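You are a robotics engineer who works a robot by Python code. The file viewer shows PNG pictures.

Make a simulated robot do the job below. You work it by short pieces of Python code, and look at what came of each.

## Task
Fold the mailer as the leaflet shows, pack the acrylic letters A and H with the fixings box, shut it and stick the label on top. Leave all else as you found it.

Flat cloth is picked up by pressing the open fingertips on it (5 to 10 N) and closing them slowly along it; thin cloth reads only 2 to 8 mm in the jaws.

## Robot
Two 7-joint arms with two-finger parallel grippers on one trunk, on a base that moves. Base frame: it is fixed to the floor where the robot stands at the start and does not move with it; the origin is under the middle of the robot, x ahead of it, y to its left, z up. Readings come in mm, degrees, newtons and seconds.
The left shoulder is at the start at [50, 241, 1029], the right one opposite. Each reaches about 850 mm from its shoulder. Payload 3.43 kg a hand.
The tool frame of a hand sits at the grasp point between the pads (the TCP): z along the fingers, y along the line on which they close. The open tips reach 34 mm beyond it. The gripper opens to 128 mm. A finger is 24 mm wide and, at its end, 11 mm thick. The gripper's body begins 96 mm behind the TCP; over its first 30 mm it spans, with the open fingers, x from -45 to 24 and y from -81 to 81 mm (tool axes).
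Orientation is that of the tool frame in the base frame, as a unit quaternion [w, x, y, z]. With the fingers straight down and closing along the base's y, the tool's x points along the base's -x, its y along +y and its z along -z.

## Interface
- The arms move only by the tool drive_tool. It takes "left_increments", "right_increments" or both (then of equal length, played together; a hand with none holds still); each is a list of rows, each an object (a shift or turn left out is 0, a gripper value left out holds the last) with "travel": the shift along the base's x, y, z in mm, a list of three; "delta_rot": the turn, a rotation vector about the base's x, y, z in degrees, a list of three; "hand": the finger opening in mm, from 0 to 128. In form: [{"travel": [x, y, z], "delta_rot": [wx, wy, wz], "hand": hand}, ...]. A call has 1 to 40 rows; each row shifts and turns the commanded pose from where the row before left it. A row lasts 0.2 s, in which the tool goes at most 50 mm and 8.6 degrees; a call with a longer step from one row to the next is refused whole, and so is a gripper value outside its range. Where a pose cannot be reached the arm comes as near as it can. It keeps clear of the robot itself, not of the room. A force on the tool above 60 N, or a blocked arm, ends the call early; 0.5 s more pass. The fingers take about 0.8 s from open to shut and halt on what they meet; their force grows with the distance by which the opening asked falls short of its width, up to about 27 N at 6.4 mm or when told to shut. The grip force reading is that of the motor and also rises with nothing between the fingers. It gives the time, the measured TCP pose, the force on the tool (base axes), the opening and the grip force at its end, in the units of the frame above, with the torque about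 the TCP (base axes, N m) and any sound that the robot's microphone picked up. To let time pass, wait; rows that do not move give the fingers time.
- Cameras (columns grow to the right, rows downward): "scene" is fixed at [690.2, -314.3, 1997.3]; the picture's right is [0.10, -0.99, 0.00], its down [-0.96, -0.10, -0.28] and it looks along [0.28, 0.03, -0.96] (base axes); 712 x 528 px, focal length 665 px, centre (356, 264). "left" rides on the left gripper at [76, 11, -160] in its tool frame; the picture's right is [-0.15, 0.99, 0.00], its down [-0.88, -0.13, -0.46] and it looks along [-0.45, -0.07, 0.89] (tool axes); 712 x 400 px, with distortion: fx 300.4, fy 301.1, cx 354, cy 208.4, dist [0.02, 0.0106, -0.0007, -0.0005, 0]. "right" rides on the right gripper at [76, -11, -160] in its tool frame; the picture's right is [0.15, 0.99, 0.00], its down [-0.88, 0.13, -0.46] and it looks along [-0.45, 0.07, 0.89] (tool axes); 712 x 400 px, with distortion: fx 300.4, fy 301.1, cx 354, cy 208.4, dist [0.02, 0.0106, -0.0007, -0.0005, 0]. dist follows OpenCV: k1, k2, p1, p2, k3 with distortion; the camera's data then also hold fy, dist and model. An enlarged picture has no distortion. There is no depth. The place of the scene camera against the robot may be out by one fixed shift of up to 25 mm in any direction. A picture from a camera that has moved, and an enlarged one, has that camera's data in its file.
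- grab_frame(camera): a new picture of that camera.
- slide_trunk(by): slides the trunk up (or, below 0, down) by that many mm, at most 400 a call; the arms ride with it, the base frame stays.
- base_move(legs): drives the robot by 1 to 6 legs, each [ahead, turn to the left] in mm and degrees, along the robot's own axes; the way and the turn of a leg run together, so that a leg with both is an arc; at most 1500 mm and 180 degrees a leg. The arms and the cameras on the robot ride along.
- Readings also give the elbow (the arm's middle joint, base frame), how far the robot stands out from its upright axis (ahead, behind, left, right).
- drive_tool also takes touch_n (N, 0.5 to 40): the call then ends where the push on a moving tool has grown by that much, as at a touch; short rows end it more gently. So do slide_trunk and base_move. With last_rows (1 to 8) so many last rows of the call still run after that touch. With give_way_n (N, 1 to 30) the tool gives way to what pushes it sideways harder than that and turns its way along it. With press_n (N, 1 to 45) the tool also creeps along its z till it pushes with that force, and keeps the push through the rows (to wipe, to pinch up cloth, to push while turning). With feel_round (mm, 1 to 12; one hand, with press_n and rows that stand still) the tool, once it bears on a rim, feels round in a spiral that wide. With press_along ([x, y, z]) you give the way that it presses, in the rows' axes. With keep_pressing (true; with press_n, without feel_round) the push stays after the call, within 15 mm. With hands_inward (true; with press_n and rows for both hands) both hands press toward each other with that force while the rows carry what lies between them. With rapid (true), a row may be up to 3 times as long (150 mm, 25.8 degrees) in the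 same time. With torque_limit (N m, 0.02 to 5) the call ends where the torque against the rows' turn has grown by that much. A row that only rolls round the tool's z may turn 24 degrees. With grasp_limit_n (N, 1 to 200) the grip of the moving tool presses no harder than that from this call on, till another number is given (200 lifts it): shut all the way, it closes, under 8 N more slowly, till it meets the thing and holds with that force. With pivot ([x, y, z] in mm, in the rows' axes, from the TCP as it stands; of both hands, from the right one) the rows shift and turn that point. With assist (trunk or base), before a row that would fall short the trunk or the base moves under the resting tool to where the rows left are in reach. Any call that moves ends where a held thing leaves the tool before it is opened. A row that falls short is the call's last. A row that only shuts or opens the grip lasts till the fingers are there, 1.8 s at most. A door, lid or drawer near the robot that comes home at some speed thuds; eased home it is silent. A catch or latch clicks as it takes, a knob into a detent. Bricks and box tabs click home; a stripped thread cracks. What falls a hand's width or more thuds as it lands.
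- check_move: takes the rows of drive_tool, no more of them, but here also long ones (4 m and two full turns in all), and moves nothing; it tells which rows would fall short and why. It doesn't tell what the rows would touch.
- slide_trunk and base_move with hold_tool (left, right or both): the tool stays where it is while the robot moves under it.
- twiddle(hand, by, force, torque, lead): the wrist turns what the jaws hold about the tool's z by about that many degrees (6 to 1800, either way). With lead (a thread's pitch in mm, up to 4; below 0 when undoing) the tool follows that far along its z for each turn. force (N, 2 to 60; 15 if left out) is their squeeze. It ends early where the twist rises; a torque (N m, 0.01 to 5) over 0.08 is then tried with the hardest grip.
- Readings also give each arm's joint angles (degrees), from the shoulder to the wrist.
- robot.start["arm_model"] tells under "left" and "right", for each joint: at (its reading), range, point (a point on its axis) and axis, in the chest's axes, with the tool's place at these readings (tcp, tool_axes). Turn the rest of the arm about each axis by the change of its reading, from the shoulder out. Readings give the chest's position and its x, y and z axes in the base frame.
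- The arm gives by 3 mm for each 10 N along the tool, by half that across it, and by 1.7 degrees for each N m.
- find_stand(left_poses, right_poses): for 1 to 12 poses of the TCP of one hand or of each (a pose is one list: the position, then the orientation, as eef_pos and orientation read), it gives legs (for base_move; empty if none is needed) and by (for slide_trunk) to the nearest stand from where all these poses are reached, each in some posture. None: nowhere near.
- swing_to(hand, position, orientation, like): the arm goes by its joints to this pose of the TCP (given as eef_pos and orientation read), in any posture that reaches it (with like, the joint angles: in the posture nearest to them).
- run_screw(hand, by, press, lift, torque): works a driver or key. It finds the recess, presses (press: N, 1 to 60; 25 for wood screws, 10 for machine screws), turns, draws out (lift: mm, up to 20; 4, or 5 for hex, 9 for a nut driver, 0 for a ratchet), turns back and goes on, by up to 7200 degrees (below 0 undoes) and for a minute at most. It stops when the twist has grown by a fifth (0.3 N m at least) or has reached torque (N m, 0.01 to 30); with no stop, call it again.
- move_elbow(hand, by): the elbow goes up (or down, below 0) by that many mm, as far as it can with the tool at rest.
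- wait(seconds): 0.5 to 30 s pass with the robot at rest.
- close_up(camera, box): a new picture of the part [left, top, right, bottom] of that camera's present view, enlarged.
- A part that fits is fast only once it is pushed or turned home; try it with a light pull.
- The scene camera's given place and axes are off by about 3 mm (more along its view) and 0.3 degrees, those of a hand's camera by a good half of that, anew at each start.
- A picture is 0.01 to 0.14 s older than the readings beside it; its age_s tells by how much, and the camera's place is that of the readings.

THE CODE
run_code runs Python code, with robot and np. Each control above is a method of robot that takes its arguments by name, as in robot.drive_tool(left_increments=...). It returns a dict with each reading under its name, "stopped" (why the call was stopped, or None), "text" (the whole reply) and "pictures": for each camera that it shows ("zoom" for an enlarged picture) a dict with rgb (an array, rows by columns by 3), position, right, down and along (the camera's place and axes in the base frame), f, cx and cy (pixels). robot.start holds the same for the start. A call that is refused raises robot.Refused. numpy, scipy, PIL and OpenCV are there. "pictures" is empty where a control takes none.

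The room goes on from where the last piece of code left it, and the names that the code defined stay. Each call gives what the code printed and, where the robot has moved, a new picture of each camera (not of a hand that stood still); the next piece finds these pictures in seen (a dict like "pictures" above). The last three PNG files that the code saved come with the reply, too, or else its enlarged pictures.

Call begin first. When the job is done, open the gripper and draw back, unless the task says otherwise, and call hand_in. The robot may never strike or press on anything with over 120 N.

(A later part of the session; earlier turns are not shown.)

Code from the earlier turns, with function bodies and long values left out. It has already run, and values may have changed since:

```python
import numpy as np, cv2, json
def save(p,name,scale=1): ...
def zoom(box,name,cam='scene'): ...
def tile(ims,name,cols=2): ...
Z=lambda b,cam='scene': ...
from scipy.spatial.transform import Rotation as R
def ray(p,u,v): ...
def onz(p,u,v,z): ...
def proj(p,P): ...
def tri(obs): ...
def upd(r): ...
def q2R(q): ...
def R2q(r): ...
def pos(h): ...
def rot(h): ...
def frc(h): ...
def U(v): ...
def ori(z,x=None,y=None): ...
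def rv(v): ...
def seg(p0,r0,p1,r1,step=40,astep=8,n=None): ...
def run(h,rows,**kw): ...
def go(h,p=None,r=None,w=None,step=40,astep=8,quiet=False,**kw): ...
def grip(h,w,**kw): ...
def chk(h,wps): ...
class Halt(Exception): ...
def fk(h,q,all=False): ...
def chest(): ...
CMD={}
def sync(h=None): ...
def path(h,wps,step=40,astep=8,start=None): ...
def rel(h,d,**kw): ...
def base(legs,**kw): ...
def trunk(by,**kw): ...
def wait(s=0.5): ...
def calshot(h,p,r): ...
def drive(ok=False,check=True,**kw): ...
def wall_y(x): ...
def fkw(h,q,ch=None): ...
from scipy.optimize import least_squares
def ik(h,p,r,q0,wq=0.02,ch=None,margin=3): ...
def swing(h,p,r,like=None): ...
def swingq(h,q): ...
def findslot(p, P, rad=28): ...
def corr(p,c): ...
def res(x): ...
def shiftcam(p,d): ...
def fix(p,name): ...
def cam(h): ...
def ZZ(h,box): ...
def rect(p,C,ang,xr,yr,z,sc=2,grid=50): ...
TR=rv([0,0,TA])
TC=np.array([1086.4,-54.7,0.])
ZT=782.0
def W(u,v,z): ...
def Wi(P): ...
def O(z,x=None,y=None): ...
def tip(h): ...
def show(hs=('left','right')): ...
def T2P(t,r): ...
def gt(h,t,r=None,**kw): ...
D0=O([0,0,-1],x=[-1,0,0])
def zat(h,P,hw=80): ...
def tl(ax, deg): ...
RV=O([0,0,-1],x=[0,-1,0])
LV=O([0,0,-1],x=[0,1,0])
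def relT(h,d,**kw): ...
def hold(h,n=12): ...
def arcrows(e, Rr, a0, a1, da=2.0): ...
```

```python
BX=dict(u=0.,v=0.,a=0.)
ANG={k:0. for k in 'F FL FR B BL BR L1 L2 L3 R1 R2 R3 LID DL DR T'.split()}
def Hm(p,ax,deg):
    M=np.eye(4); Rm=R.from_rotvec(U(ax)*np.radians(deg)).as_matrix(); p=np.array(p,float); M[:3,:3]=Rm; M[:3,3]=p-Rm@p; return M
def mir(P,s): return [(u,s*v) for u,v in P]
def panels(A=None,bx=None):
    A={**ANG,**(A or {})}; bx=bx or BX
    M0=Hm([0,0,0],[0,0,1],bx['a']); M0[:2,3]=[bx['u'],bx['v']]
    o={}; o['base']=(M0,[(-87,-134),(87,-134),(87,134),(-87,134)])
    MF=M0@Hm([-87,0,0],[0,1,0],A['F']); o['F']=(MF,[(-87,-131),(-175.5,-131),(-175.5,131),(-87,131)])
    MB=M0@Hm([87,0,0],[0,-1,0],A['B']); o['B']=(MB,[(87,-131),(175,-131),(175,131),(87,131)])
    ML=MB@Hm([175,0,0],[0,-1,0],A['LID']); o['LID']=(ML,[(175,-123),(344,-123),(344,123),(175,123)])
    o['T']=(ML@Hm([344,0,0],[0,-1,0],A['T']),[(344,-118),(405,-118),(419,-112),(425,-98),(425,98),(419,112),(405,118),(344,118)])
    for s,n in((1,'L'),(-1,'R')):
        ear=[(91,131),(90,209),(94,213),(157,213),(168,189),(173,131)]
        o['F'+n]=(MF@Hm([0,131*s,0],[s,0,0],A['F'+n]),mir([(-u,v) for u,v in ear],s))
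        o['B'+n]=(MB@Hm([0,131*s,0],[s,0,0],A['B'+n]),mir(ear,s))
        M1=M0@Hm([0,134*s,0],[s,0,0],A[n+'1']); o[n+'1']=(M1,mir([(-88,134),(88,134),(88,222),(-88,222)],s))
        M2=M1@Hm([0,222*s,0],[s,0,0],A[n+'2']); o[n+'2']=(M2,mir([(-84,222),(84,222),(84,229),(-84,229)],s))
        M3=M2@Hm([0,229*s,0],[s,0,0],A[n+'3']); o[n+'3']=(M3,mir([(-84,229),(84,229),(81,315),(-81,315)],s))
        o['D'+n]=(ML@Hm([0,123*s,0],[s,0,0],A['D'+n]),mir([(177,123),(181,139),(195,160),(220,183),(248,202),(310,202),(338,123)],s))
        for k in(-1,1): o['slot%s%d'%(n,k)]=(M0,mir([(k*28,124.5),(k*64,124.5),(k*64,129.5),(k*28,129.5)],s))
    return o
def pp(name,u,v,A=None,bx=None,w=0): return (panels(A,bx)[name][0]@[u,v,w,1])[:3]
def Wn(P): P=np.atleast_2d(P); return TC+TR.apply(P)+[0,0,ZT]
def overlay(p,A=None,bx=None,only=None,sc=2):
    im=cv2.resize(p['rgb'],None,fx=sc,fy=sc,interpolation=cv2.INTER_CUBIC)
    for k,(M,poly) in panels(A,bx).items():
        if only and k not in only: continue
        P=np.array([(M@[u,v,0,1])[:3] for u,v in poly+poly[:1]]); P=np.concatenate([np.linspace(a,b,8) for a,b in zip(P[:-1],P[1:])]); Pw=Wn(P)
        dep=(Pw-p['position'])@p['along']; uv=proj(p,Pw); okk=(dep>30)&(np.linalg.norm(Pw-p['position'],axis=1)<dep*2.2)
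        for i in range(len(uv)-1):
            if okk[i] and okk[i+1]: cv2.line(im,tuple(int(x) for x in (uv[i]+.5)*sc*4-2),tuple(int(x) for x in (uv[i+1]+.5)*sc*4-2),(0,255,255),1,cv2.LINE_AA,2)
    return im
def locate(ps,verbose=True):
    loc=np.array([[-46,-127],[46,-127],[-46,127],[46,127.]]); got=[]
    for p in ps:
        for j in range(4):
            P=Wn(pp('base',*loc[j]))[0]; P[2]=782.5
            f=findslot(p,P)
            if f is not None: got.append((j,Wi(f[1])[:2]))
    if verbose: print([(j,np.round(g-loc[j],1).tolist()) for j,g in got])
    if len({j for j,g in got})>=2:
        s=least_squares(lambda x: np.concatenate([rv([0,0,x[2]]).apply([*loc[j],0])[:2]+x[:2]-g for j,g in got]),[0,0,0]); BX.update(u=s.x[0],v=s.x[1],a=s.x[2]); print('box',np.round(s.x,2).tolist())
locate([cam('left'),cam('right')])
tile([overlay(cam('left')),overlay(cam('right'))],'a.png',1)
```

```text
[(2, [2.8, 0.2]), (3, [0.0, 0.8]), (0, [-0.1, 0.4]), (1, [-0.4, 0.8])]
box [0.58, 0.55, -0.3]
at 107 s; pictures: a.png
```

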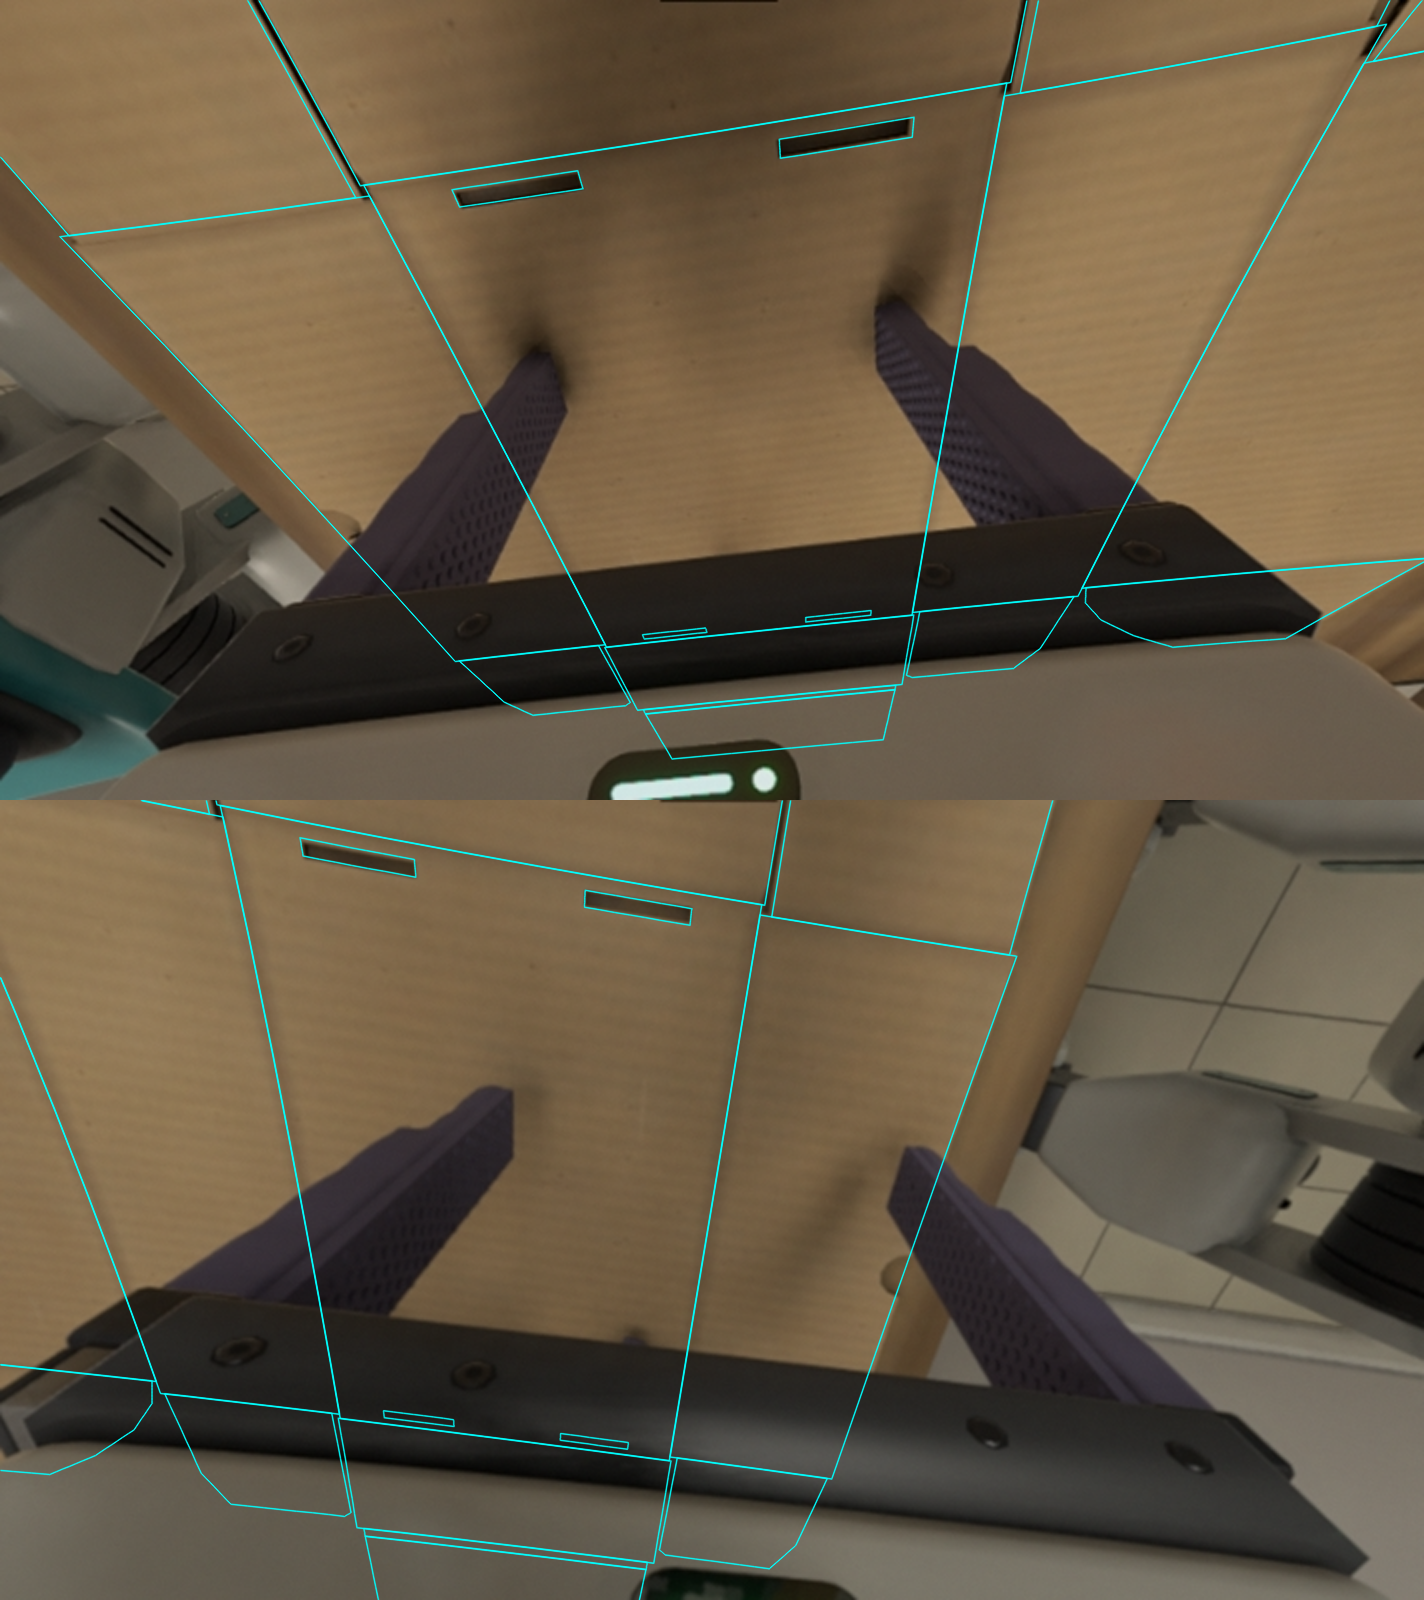

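```python
gt('right',[-119,-40,38],tl('v',-1.5)*RV)
gt('right',[-119,-40,8])
relT('right',[0,0,-20],step=2,touch_n=2)
relT('right',[0,0,-0.5])
relT('right',[5,0,0],step=1)
relT('right',[8,0,0],step=0.5,touch_n=3)
ims=[ZZ('right',[400,150,520,218])['rgb']]
for d in ([0.6,0,0],[0.2,0,1.5],[0.2,0,1.5],[0.2,0,2],[0.3,0,3]):
    relT('right',d,step=1); ims.append(ZZ('right',[400,150,520,218])['rgb'])
tile(ims,'a.png')
```

```text
R t=108 tip [-117.8  -38.6   36.6] z [ 0.03  0.   -1.  ] x [-0.01 -1.   -0.  ] F [-0.2 -0.  -0.3] w 127.7 g 0.0 elb [-125 -337  323] q [92, -4, -94, 90, 91, -86, 4]
R t=109 tip [-118.3  -38.8    4.8] z [ 0.03  0.   -1.  ] x [-0.01 -1.   -0.  ] F [ 0.7 -0.3  0.7] w 127.7 g 0.0 elb [-127 -338  306] q [89, -4, -96, 90, 88, -84, 4]
  >> stopped in row 5 (right hand): the force on the tool changed by as much as was asked; the commanded pose now lies on the row's line, as far along as the tool got
R t=110 tip [-117.8  -39.1    0. ] z [ 0.03  0.   -1.  ] x [-0.01 -1.   -0.  ] F [ 1.   0.4 -0.5] w 127.7 g 0.0 elb [-125 -338  306] q [89, -4, -97, 90, 87, -83, 4]
R t=111 tip [-118.2  -39.2    1.1] z [ 0.03  0.   -1.  ] x [-0.01 -1.   -0.  ] F [-0.   0.4  0.2] w 127.7 g 0.0 elb [-125 -338  306] q [89, -4, -97, 90, 87, -83, 4]
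R t=112 tip [-113.6  -39.1   -0.1] z [ 0.02  0.   -1.  ] x [-0.01 -1.   -0.  ] F [-1.6  0.5  2.1] w 127.7 g 0.1 elb [-124 -339  307] q [89, -4, -97, 89, 87, -83, 3]
  >> stopped in row 10 (right hand): the force on the tool changed by as much as was asked; the commanded pose now lies on the row's line, as far along as the tool got
R t=115 tip [-109.3  -40.2    0.3] z [ 0.03  0.   -1.  ] x [-0.01 -1.   -0.  ] F [ 1.5  0.3 -0.1] w 127.7 g 0.0 elb [-126 -338  305] q [88, -4, -97, 88, 87, -83, 3]
R t=115 tip [-109.   -40.3    0.6] z [ 0.03  0.   -1.  ] x [-0.01 -1.   -0.  ] F [-0.7 -0.4 -0.5] w 127.7 g 0.0 elb [-126 -338  305] q [89, -4, -97, 88, 87, -83, 2]
R t=116 tip [-109.4  -38.9    2.5] z [ 0.03  0.   -1.  ] x [-0. -1. -0.] F [-0.5  0.1 -0.5] w 127.7 g 0.1 elb [-127 -340  307] q [89, -4, -96, 88, 88, -84, 2]
R t=116 tip [-109.3  -39.     3. ] z [ 0.03  0.   -1.  ] x [-0.01 -1.   -0.  ] F [-1.5  0.3 -1.6] w 127.7 g 0.1 elb [-127 -340  307] q [89, -4, -96, 88, 88, -84, 2]
R t=117 tip [-109.1  -38.3    4.1] z [ 0.02  0.   -1.  ] x [-0.01 -1.   -0.  ] F [-2.7 -0.2 -0.2] w 127.7 g 0.1 elb [-124 -340  305] q [89, -4, -96, 88, 88, -84, 2]
R t=118 tip [-107.9  -39.6    7.6] z [ 0.03  0.   -1.  ] x [-0.01 -1.   -0.  ] F [-0.   0.7 -0.3] w 127.7 g 0.1 elb [-125 -338  309] q [89, -4, -96, 88, 88, -84, 2]
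at 118 s; pictures: scene, right, a.png
```

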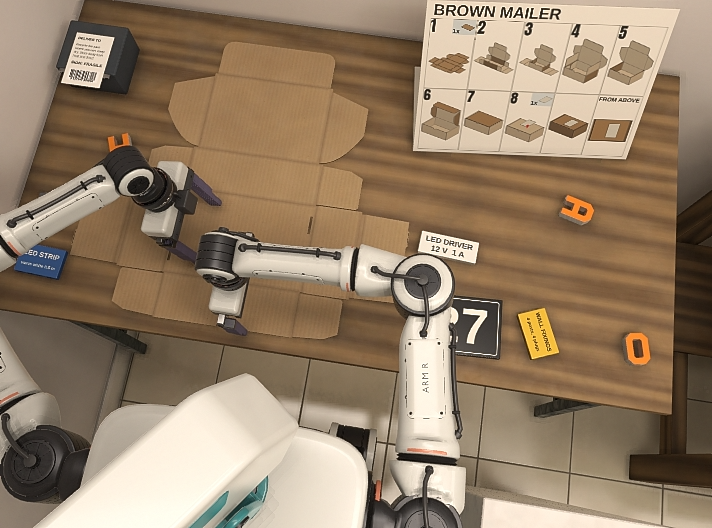

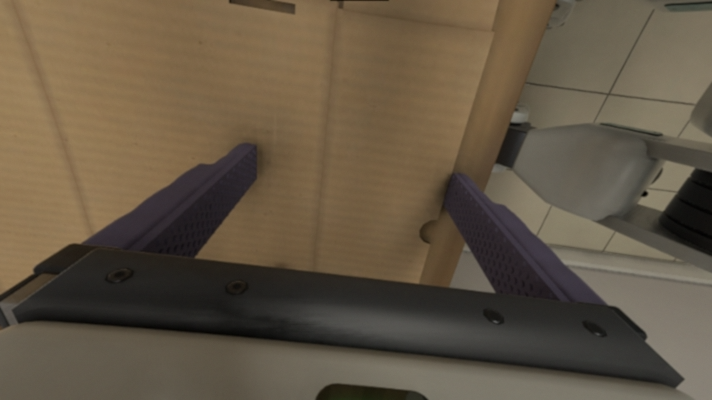

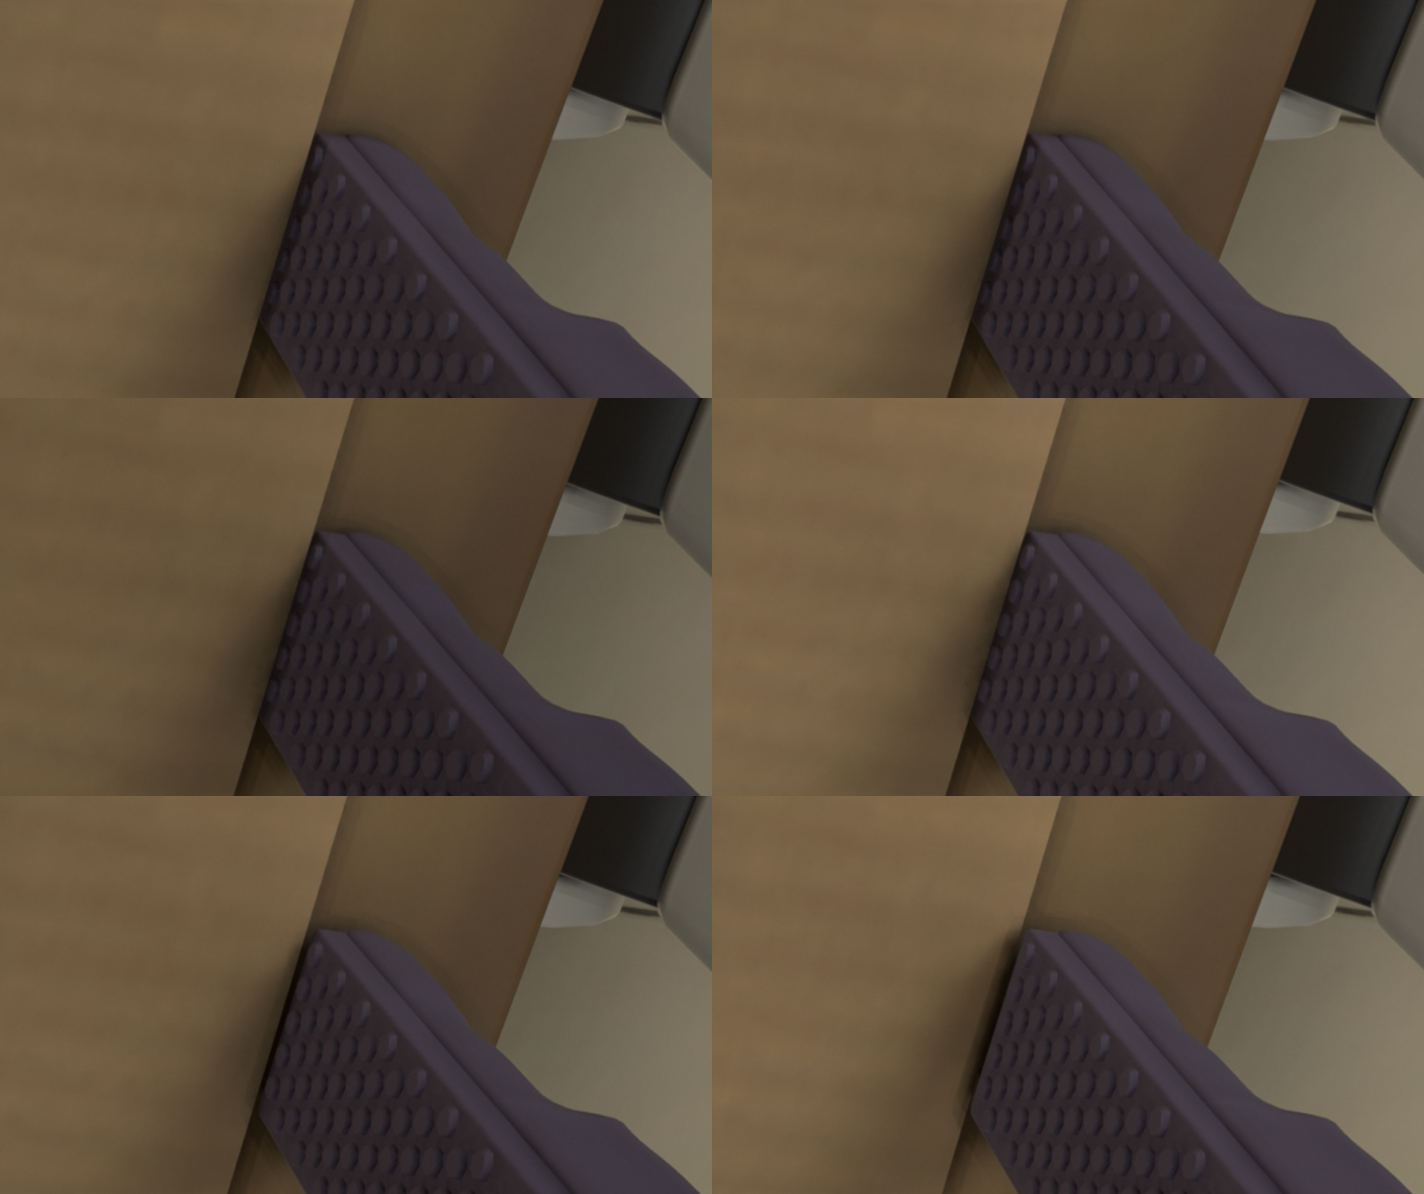

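```python
def meanF(h,n=4):
    run(h,[{}]*n,check=False); return TR.inv().apply(frc(h))
gt('right',[-117,-40,8],tl('v',-1.2)*RV)
relT('right',[0,0,-20],step=2,touch_n=2)
relT('right',[0,0,-1.0])
print(meanF('right'))
ims=[]
for i in range(12):
    relT('right',[1.0,0,0],quiet=True); F=meanF('right',3); print(Wi(tip('right')),F,TR.inv().apply(frc('left')))
    if F[0]<-7: break
save(ZZ('right',[400,150,520,218]),'a.png')
```

```text
R t=119 tip [-118.4  -39.6    8.9] z [ 0.03  0.01 -1.  ] x [ 0.   -1.   -0.01] F [0.8 0.3 0.1] w 127.7 g 0.1 elb [-126 -339  310] q [89, -4, -96, 90, 88, -84, 4]
  >> stopped in row 6 (right hand): the force on the tool changed by as much as was asked; the commanded pose now lies on the row's line, as far along as the tool got
R t=120 tip [-116.4  -39.2    0.2] z [ 0.03  0.   -1.  ] x [ 0. -1. -0.] F [ 0.3 -0.6  0.1] w 127.7 g 0.0 elb [-125 -336  306] q [88, -4, -96, 90, 87, -84, 3]
R t=121 tip [-116.6  -39.2    0. ] z [ 0.03  0.01 -1.  ] x [ 0. -1. -0.] F [1.6 0.3 1.8] w 127.6 g 0.0 elb [-125 -336  306] q [88, -4, -96, 90, 87, -84, 4]
[1.4 0.2 0.9]
[-116.6  -39.7   -1.2] [-0.6 -1.1  1.6] [ 0.7  1.6 12.8]
[-116.2  -38.7   -0.5] [-1.7  0.3  1.6] [ 0.4  2.1 12.7]
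[-115.7  -39.     0. ] [-0.1  0.4  2.6] [ 0.2  1.6 12.9]
[-114.1  -38.1    0.4] [-1.2 -0.7  1.9] [-0.1  3.2 13. ]
[-112.1  -38.     0. ] [-0.5 -0.8  2.2] [-0.2  2.3 12.6]
[-110.5  -38.4   -1.2] [-1.5 -0.1  1.4] [-0.1  1.1 11.9]
[-110.3  -40.9    0.7] [-0.8 -0.7  1.3] [ 0.6  1.1 12.9]
[-109.5  -39.2   -0.6] [-0.8 -0.9  2. ] [ 0.5  0.5 12.9]
[-109.4  -39.1   -0.6] [-3.1 -0.7  1. ] [-0.2  1.8 12.2]
[-109.3  -39.2   -0.6] [-3.   0.4  1.7] [ 0.9  1.8 12.5]
[-108.9  -39.2   -0.6] [-6.  -0.9  2.1] [ 1.   2.2 12.1]
[-108.2  -38.8    1.1] [-5.2 -1.8  2.1] [ 0.8  0.3 12.5]
at 136 s; pictures: scene, right, a.png
```

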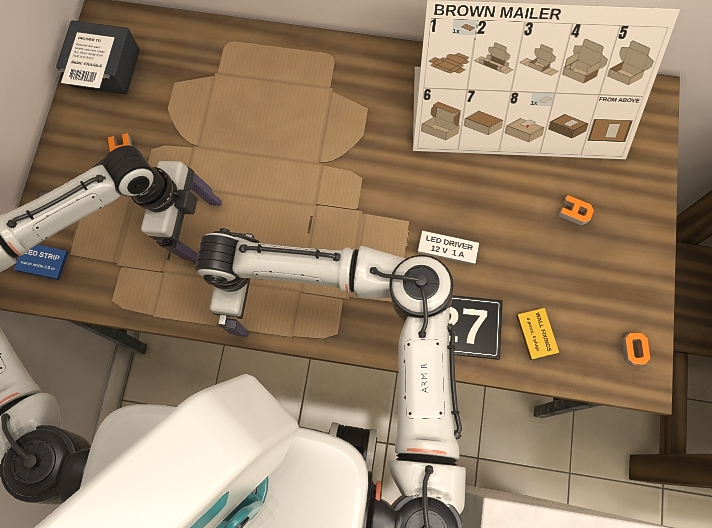

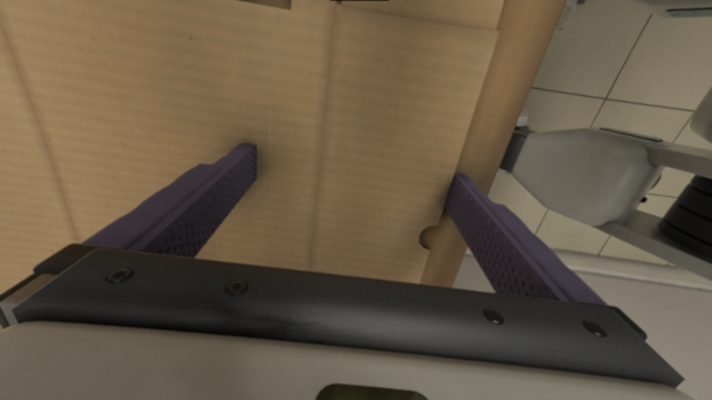

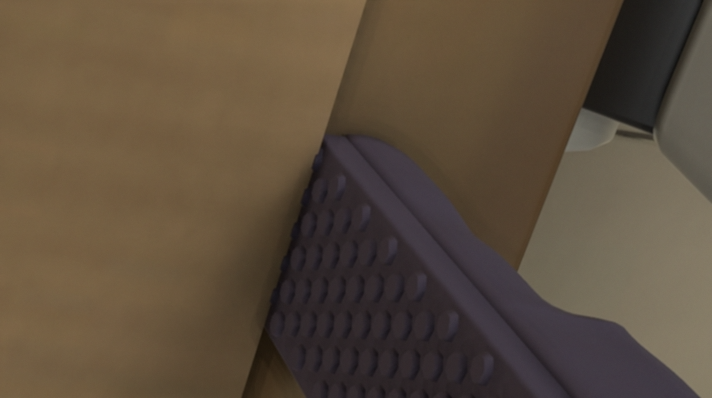

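```python
def lp(h,loc,cmd=True):
    p,r=CMD[h] if cmd else (pos(h),rot(h)); return Wi(p+r.apply(loc))
def prow(h,wps,loc,step=40,astep=8):
    # wps: list of (T-frame point of the tool-local point loc, orientation[, hand])
    out=[]; r=CMD[h][1]
    for w in wps:
        r=r if w[1] is None else w[1]
        out.append((W(*w[0])-r.apply(loc),r,w[2] if len(w)>2 else None))
    return path(h,out,step,astep)
print((TR.inv()*rot('right')).as_matrix()[:,1])
loc=[0,64,33]
c=lp('right',loc); print(c,lp('right',loc,False))
r0=CMD['right'][1]
wps=[(c+[0.25*k+0.012*k*k,0,2.0*k],tl('v',-4*max(0,k-0.5))*r0) for k in range(1,8)]
run('right',prow('right',wps,loc)); show(); print(meanF('right'))
save(ZZ('right',[400,150,520,218]),'a.png')
```

```text
[-1. -0. -0.]
[-168.4  -39.4   -1.5] [-172.2  -39.4    0.7]
L t=138 tip [ 2.8 58.8  4.8] z [ 0.   -0.26 -0.97] x [-0.    0.97 -0.26] F [ 1.9  1.8 12.6] w 109.6 g 0.1 elb [-216  330  293] q [84, 50, -91, 96, 96, -74, -46]
R t=138 tip [-111.9  -38.2   39.6] z [ 0.45  0.01 -0.89] x [ 0.01 -1.   -0.  ] F [-3.5 -0.5 -1.3] w 127.8 g 0.0 elb [-130 -314  355] q [97, -8, -102, 107, 69, -88, 28]
[-4.8 -0.3 -2.4]
at 139 s; pictures: scene, right, a.png
```

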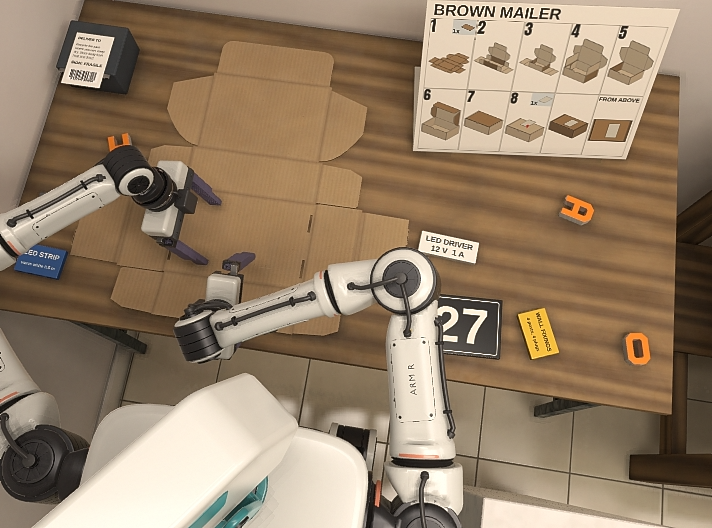

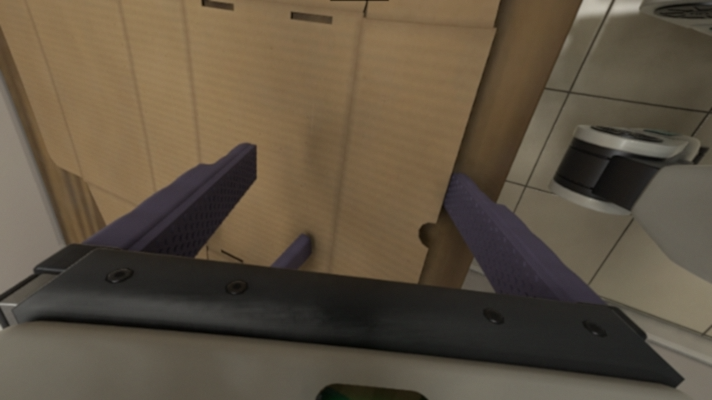

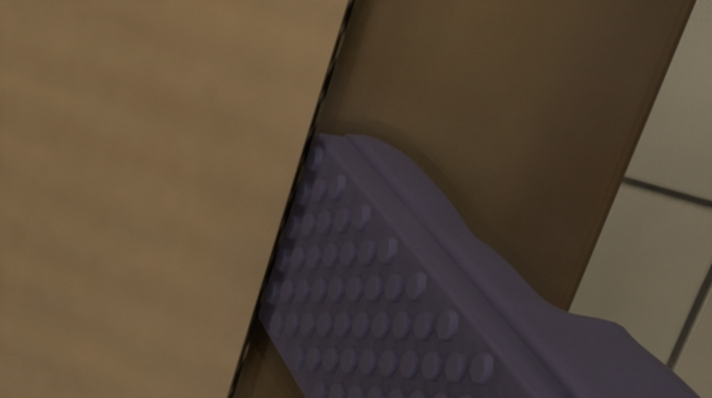

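```python
run('right',arcrows([-1,0,0],88,7.5,35,2.5)); print(meanF('right')); show('right'); print(lp('right',loc,False))
locate([cam('left'),cam('right')])
tile([overlay(cam('left'),{'F':35},sc=1),overlay(cam('right'),{'F':35},sc=1),ZZ('right',[400,150,520,218])['rgb']],'a.png',2)
```

```text
[-0.1  0.5  0.8]
R t=142 tip [-94.9 -39.9  79.3] z [ 0.46 -0.   -0.89] x [ 0.   -1.    0.01] F [-0.1  0.5  0.8] w 127.8 g 0.1 elb [-132 -323  375] q [101, -7, -97, 105, 73, -90, 23]
[-152.2  -40.4   50.7]
[(2, [4.4, 0.1]), (3, [3.3, 1.3]), (0, [5.5, -0.8]), (1, [3.6, 0.9]), (3, [-0.2, 0.9])]
box [3.56, 0.41, 0.51]
at 142 s; pictures: scene, right, a.png
```

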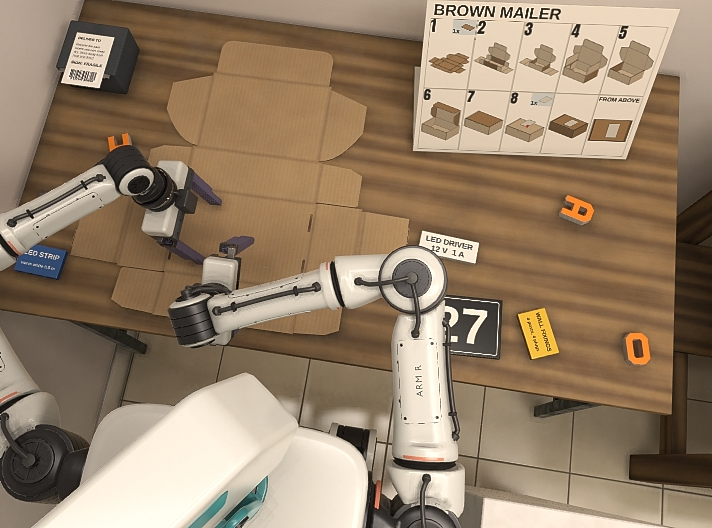

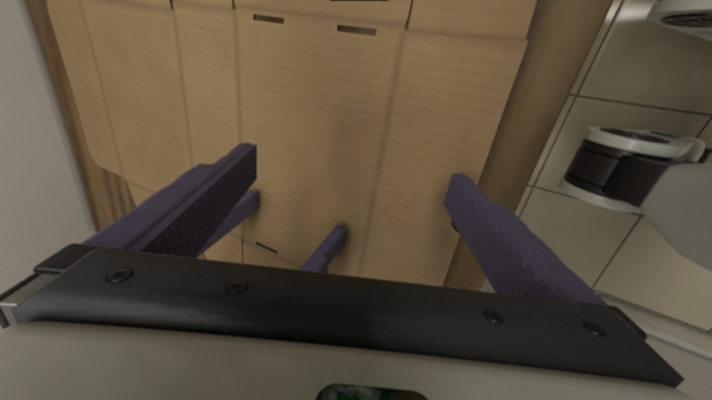

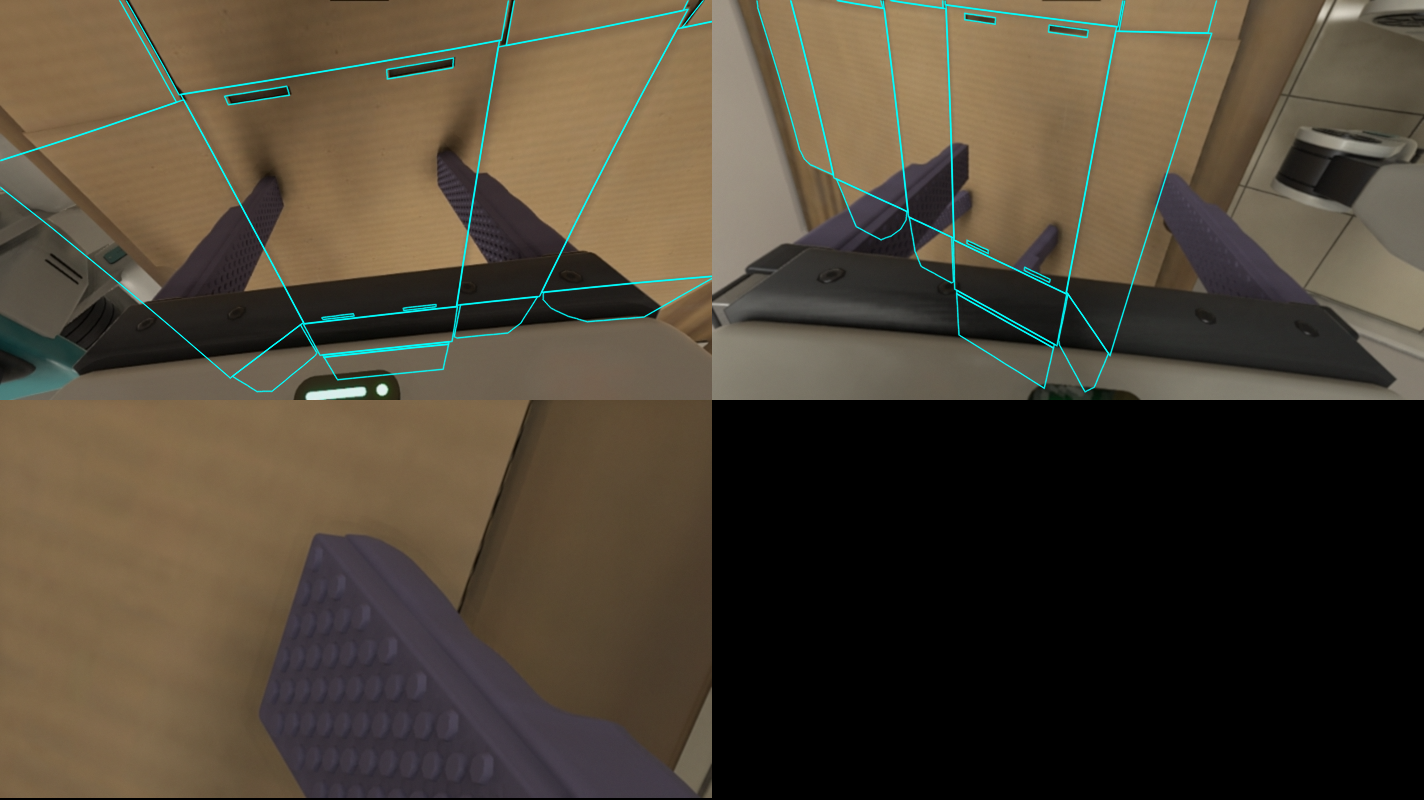

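```python
Lp=cam('left');Rp=cam('right')
for a in (0,5,10,15,20):
    print(a,proj(Lp,Wn(pp('F',-175.5,131,{'F':a}))),proj(Rp,Wn(pp('F',-175.5,-131,{'F':a}))))
a=ZZ('left',[0,60,200,172]); b=ZZ('right',[400,0,600,112])
tile([overlay(a,sc=1),overlay(b,sc=1)],'a.png')
print(tri([(Lp,22,132),(Lp,22,132.1)]) if 0 else '')
```

```text
0 [[ 30.7 121.1]] [[530.   45.4]]
5 [[ 20.3 127.3]] [[529.7  44.2]]
10 [[ 10.4 133.7]] [[528.2  42.7]]
15 [[  1.2 140.3]] [[525.3  41.1]]
20 [[ -7.1 147.1]] [[521.1  39.3]]
at 142 s; pictures: a.png
```

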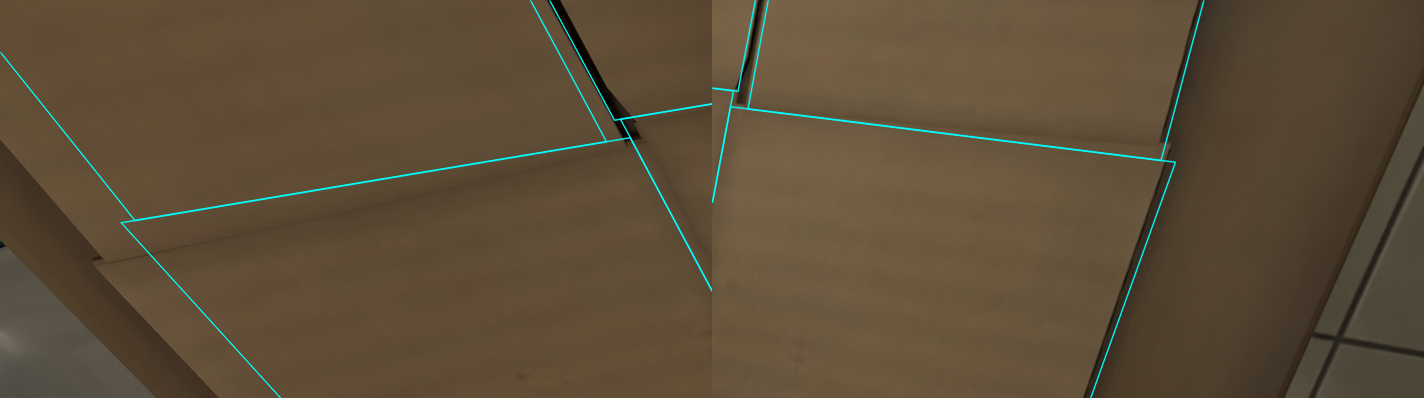

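```python
r35=tl('v',-35)*RV
run('right',prow('right',[([-180,-40,50],r35),([-182,-40,12],r35)],loc)); show('right')
relT('right',[0,0,-14],step=2,touch_n=2); print(lp('right',loc,False))
relT('right',[0,0,0.7],quiet=True)
for d in ([10,0,0],[5,0,0],[4,0,1],[4,0,2]):
    relT('right',d,step=2,quiet=True); print(lp('right',loc,False),meanF('right',3))
save(ZZ('right',[400,150,520,218]),'a.png')
```

```text
R t=143 tip [-128.6  -39.1   48. ] z [ 0.57 -0.01 -0.82] x [-0.01 -1.    0.  ] F [-0.2 -0.  -0.1] w 127.8 g 0.0 elb [-142 -287  364] q [101, -14, -103, 112, 66, -92, 38]
  >> stopped in row 5 (right hand): the force on the tool changed by as much as was asked; the commanded pose now lies on the row's line, as far along as the tool got
R t=145 tip [-130.3  -39.8   41.3] z [ 0.57 -0.01 -0.82] x [-0.01 -1.    0.01] F [ 0.4  0.5 -0.5] w 127.8 g 0.1 elb [-143 -283  362] q [100, -14, -104, 112, 66, -92, 39]
[-183.4  -39.6    5.6]
[-172.9  -39.7    6.7] [0.3 0.4 0. ]
[-168.   -40.     5.7] [-0.4 -0.   0.7]
[-165.2  -39.6    7.1] [-2.4  0.6 -0.3]
[-162.   -41.2    9. ] [-3.  -0.4 -0.9]
at 152 s; pictures: scene, right, a.png
```

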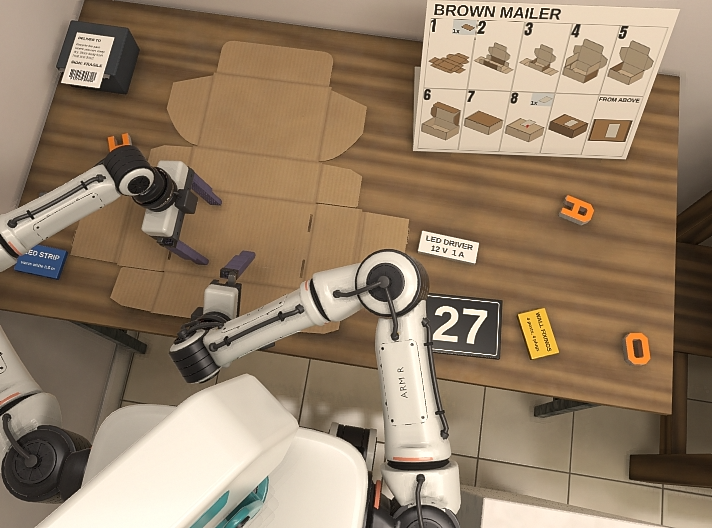

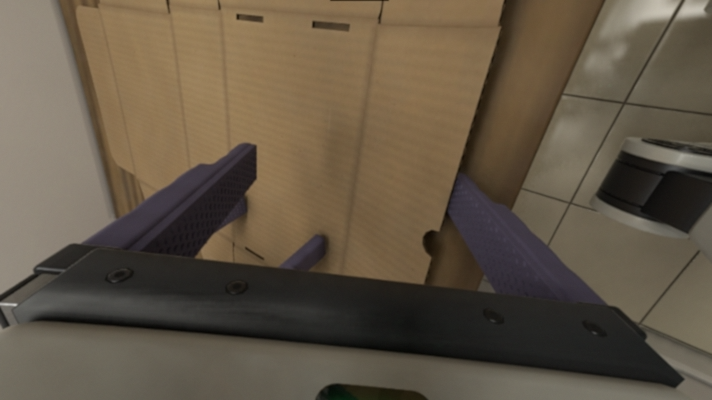

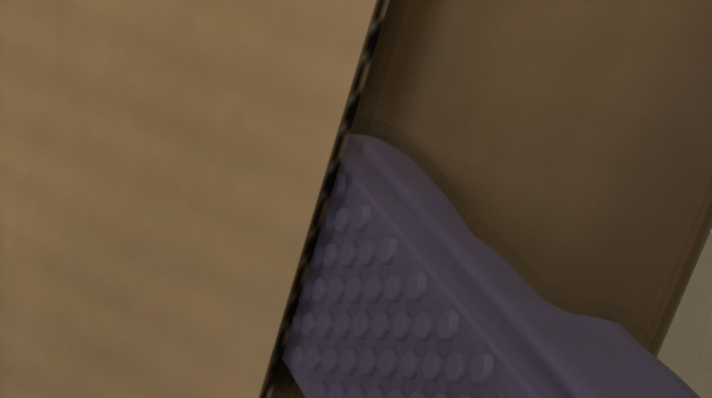

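```python
locate([cam('left'),cam('right')])
hu=pp('base',-87,-40)[0]; print(hu)
def fw(phi,rad,v=-40): return [hu-rad*np.cos(np.radians(phi)),v,rad*np.sin(np.radians(phi))]
for seq in ([(12,79,35),(18,77.5,35),(25,75.5,35)],[(32,73.5,35),(40,71,35),(48,68,35)],[(55,66,32),(62,64,26),(70,62,18)],[(80,60,8),(90,60,0)]):
    run('right',prow('right',[(fw(p,r),tl('v',-t)*RV) for p,r,t in seq],loc,step=5,astep=3)); print(seq[-1],lp('right',loc,False),meanF('right'))
tile([overlay(cam('left'),{'F':90},sc=1),overlay(cam('right'),{'F':90},sc=1)],'a.png')
```

```text
[(2, [4.3, -0.0]), (3, [3.3, 1.3]), (0, [8.2, -1.0]), (1, [8.2, 0.8]), (3, [4.3, 3.8])]
box [6.14, 0.81, 1.02]
-80.14091113376004
(25, 75.5, 35) [-152.4  -42.    32.2] [-5.1 -1.7 -1.1]
(48, 68, 35) [-128.8  -40.5   51.3] [-4.6 -0.2 -0.3]
(70, 62, 18) [-103.2  -40.4   58.6] [-4.   0.8 -0.4]
(90, 60, 0) [-81.3 -39.   61. ] [-3.3 -0.5  0.2]
at 164 s; pictures: scene, right, a.png
```

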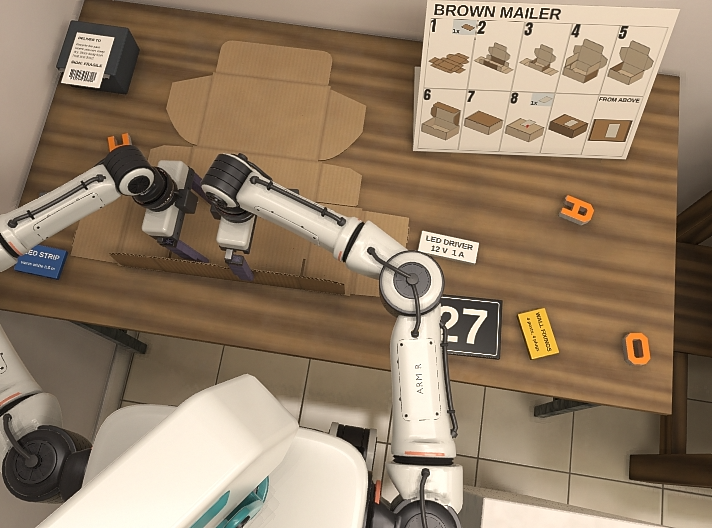

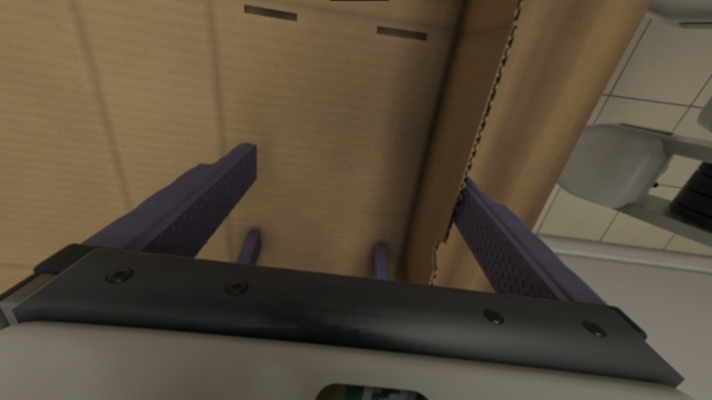

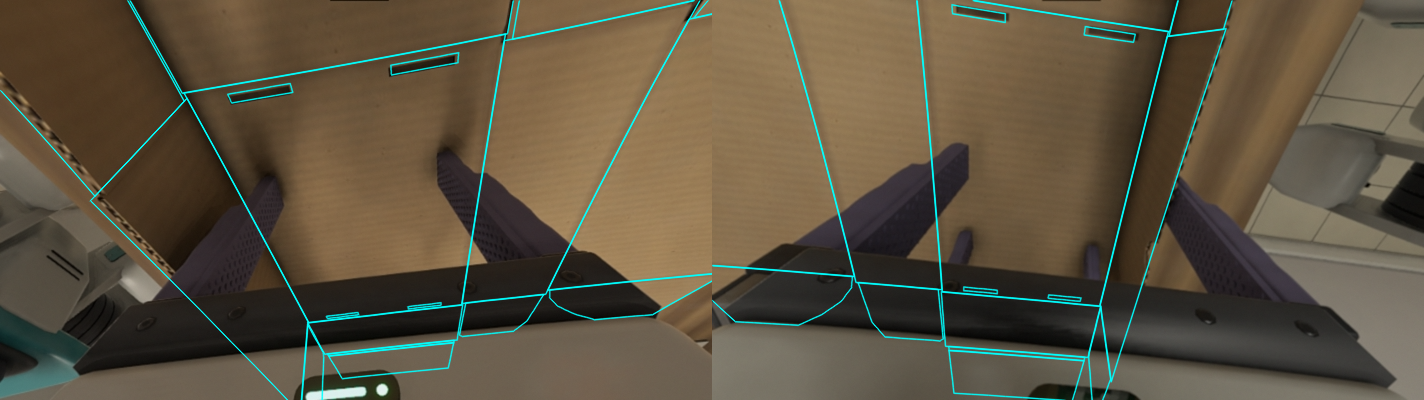

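```python
for i in range(4):
    relT('right',[-10,0,0],step=5,quiet=True); print(lp('right',loc,False),meanF('right'))
locate([cam('left'),cam('right')])
tile([overlay(cam('left'),{'F':70},sc=1),overlay(cam('right'),{'F':70},sc=1)],'a.png')
```

```text
[-89.5 -40.6  59.6] [-1.9 -0.9  1.1]
[-100.   -39.6   60.6] [-1.4 -0.1 -0.6]
[-111.3  -40.6   58.8] [-0.7  0.1 -0.4]
[-120.6  -40.5   60.7] [-0.2  0.3  0.3]
[(2, [3.9, -1.0]), (3, [2.2, 0.8]), (0, [6.3, 0.1])]
box [4.7, 0.16, 0.76]
at 171 s; pictures: scene, right, a.png
```

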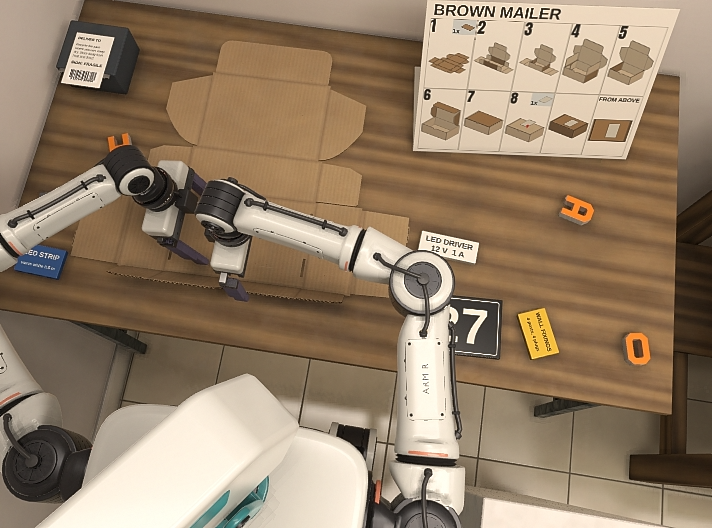

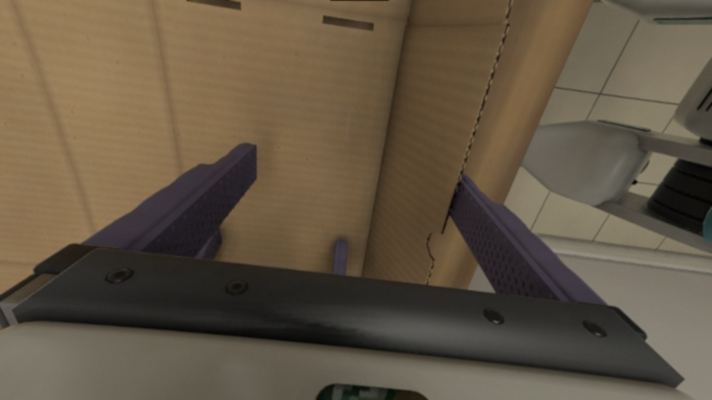

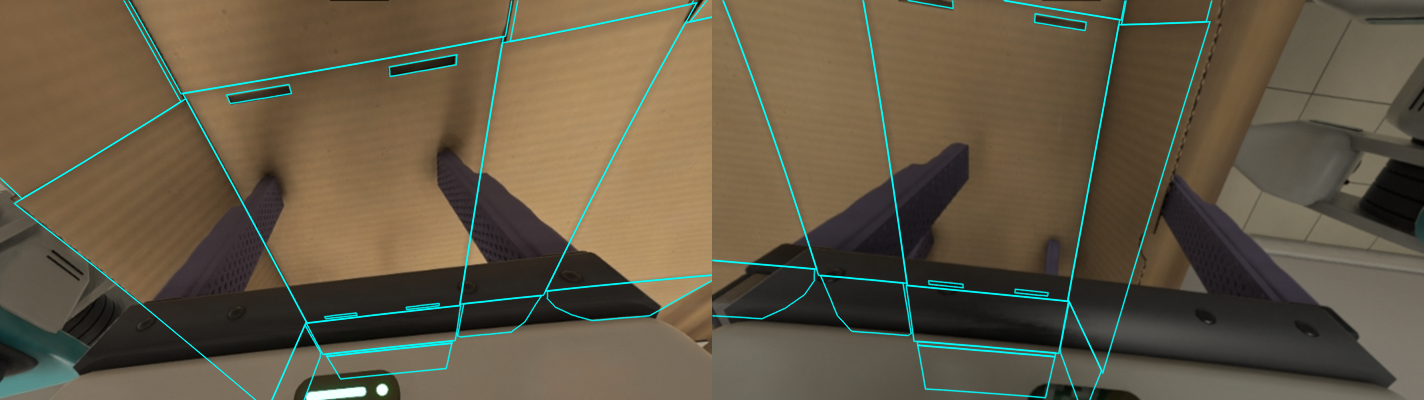

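```python
relT('right',[-20,0,0],step=5)
a=cam('right'); wait(8); b=cam('right')
tile([overlay(a,{'F':65},sc=1),overlay(b,{'F':60},sc=1)],'a.png')
```

```text
R t=172 tip [-76.  -39.6  58.8] z [-0.    0.01 -1.  ] x [ 0.   -1.   -0.01] F [0.1 0.9 0.2] w 127.8 g 0.0 elb [-130 -338  334] q [94, -4, -92, 81, 95, -88, -6]
at 180 s; pictures: scene, right, a.png
```

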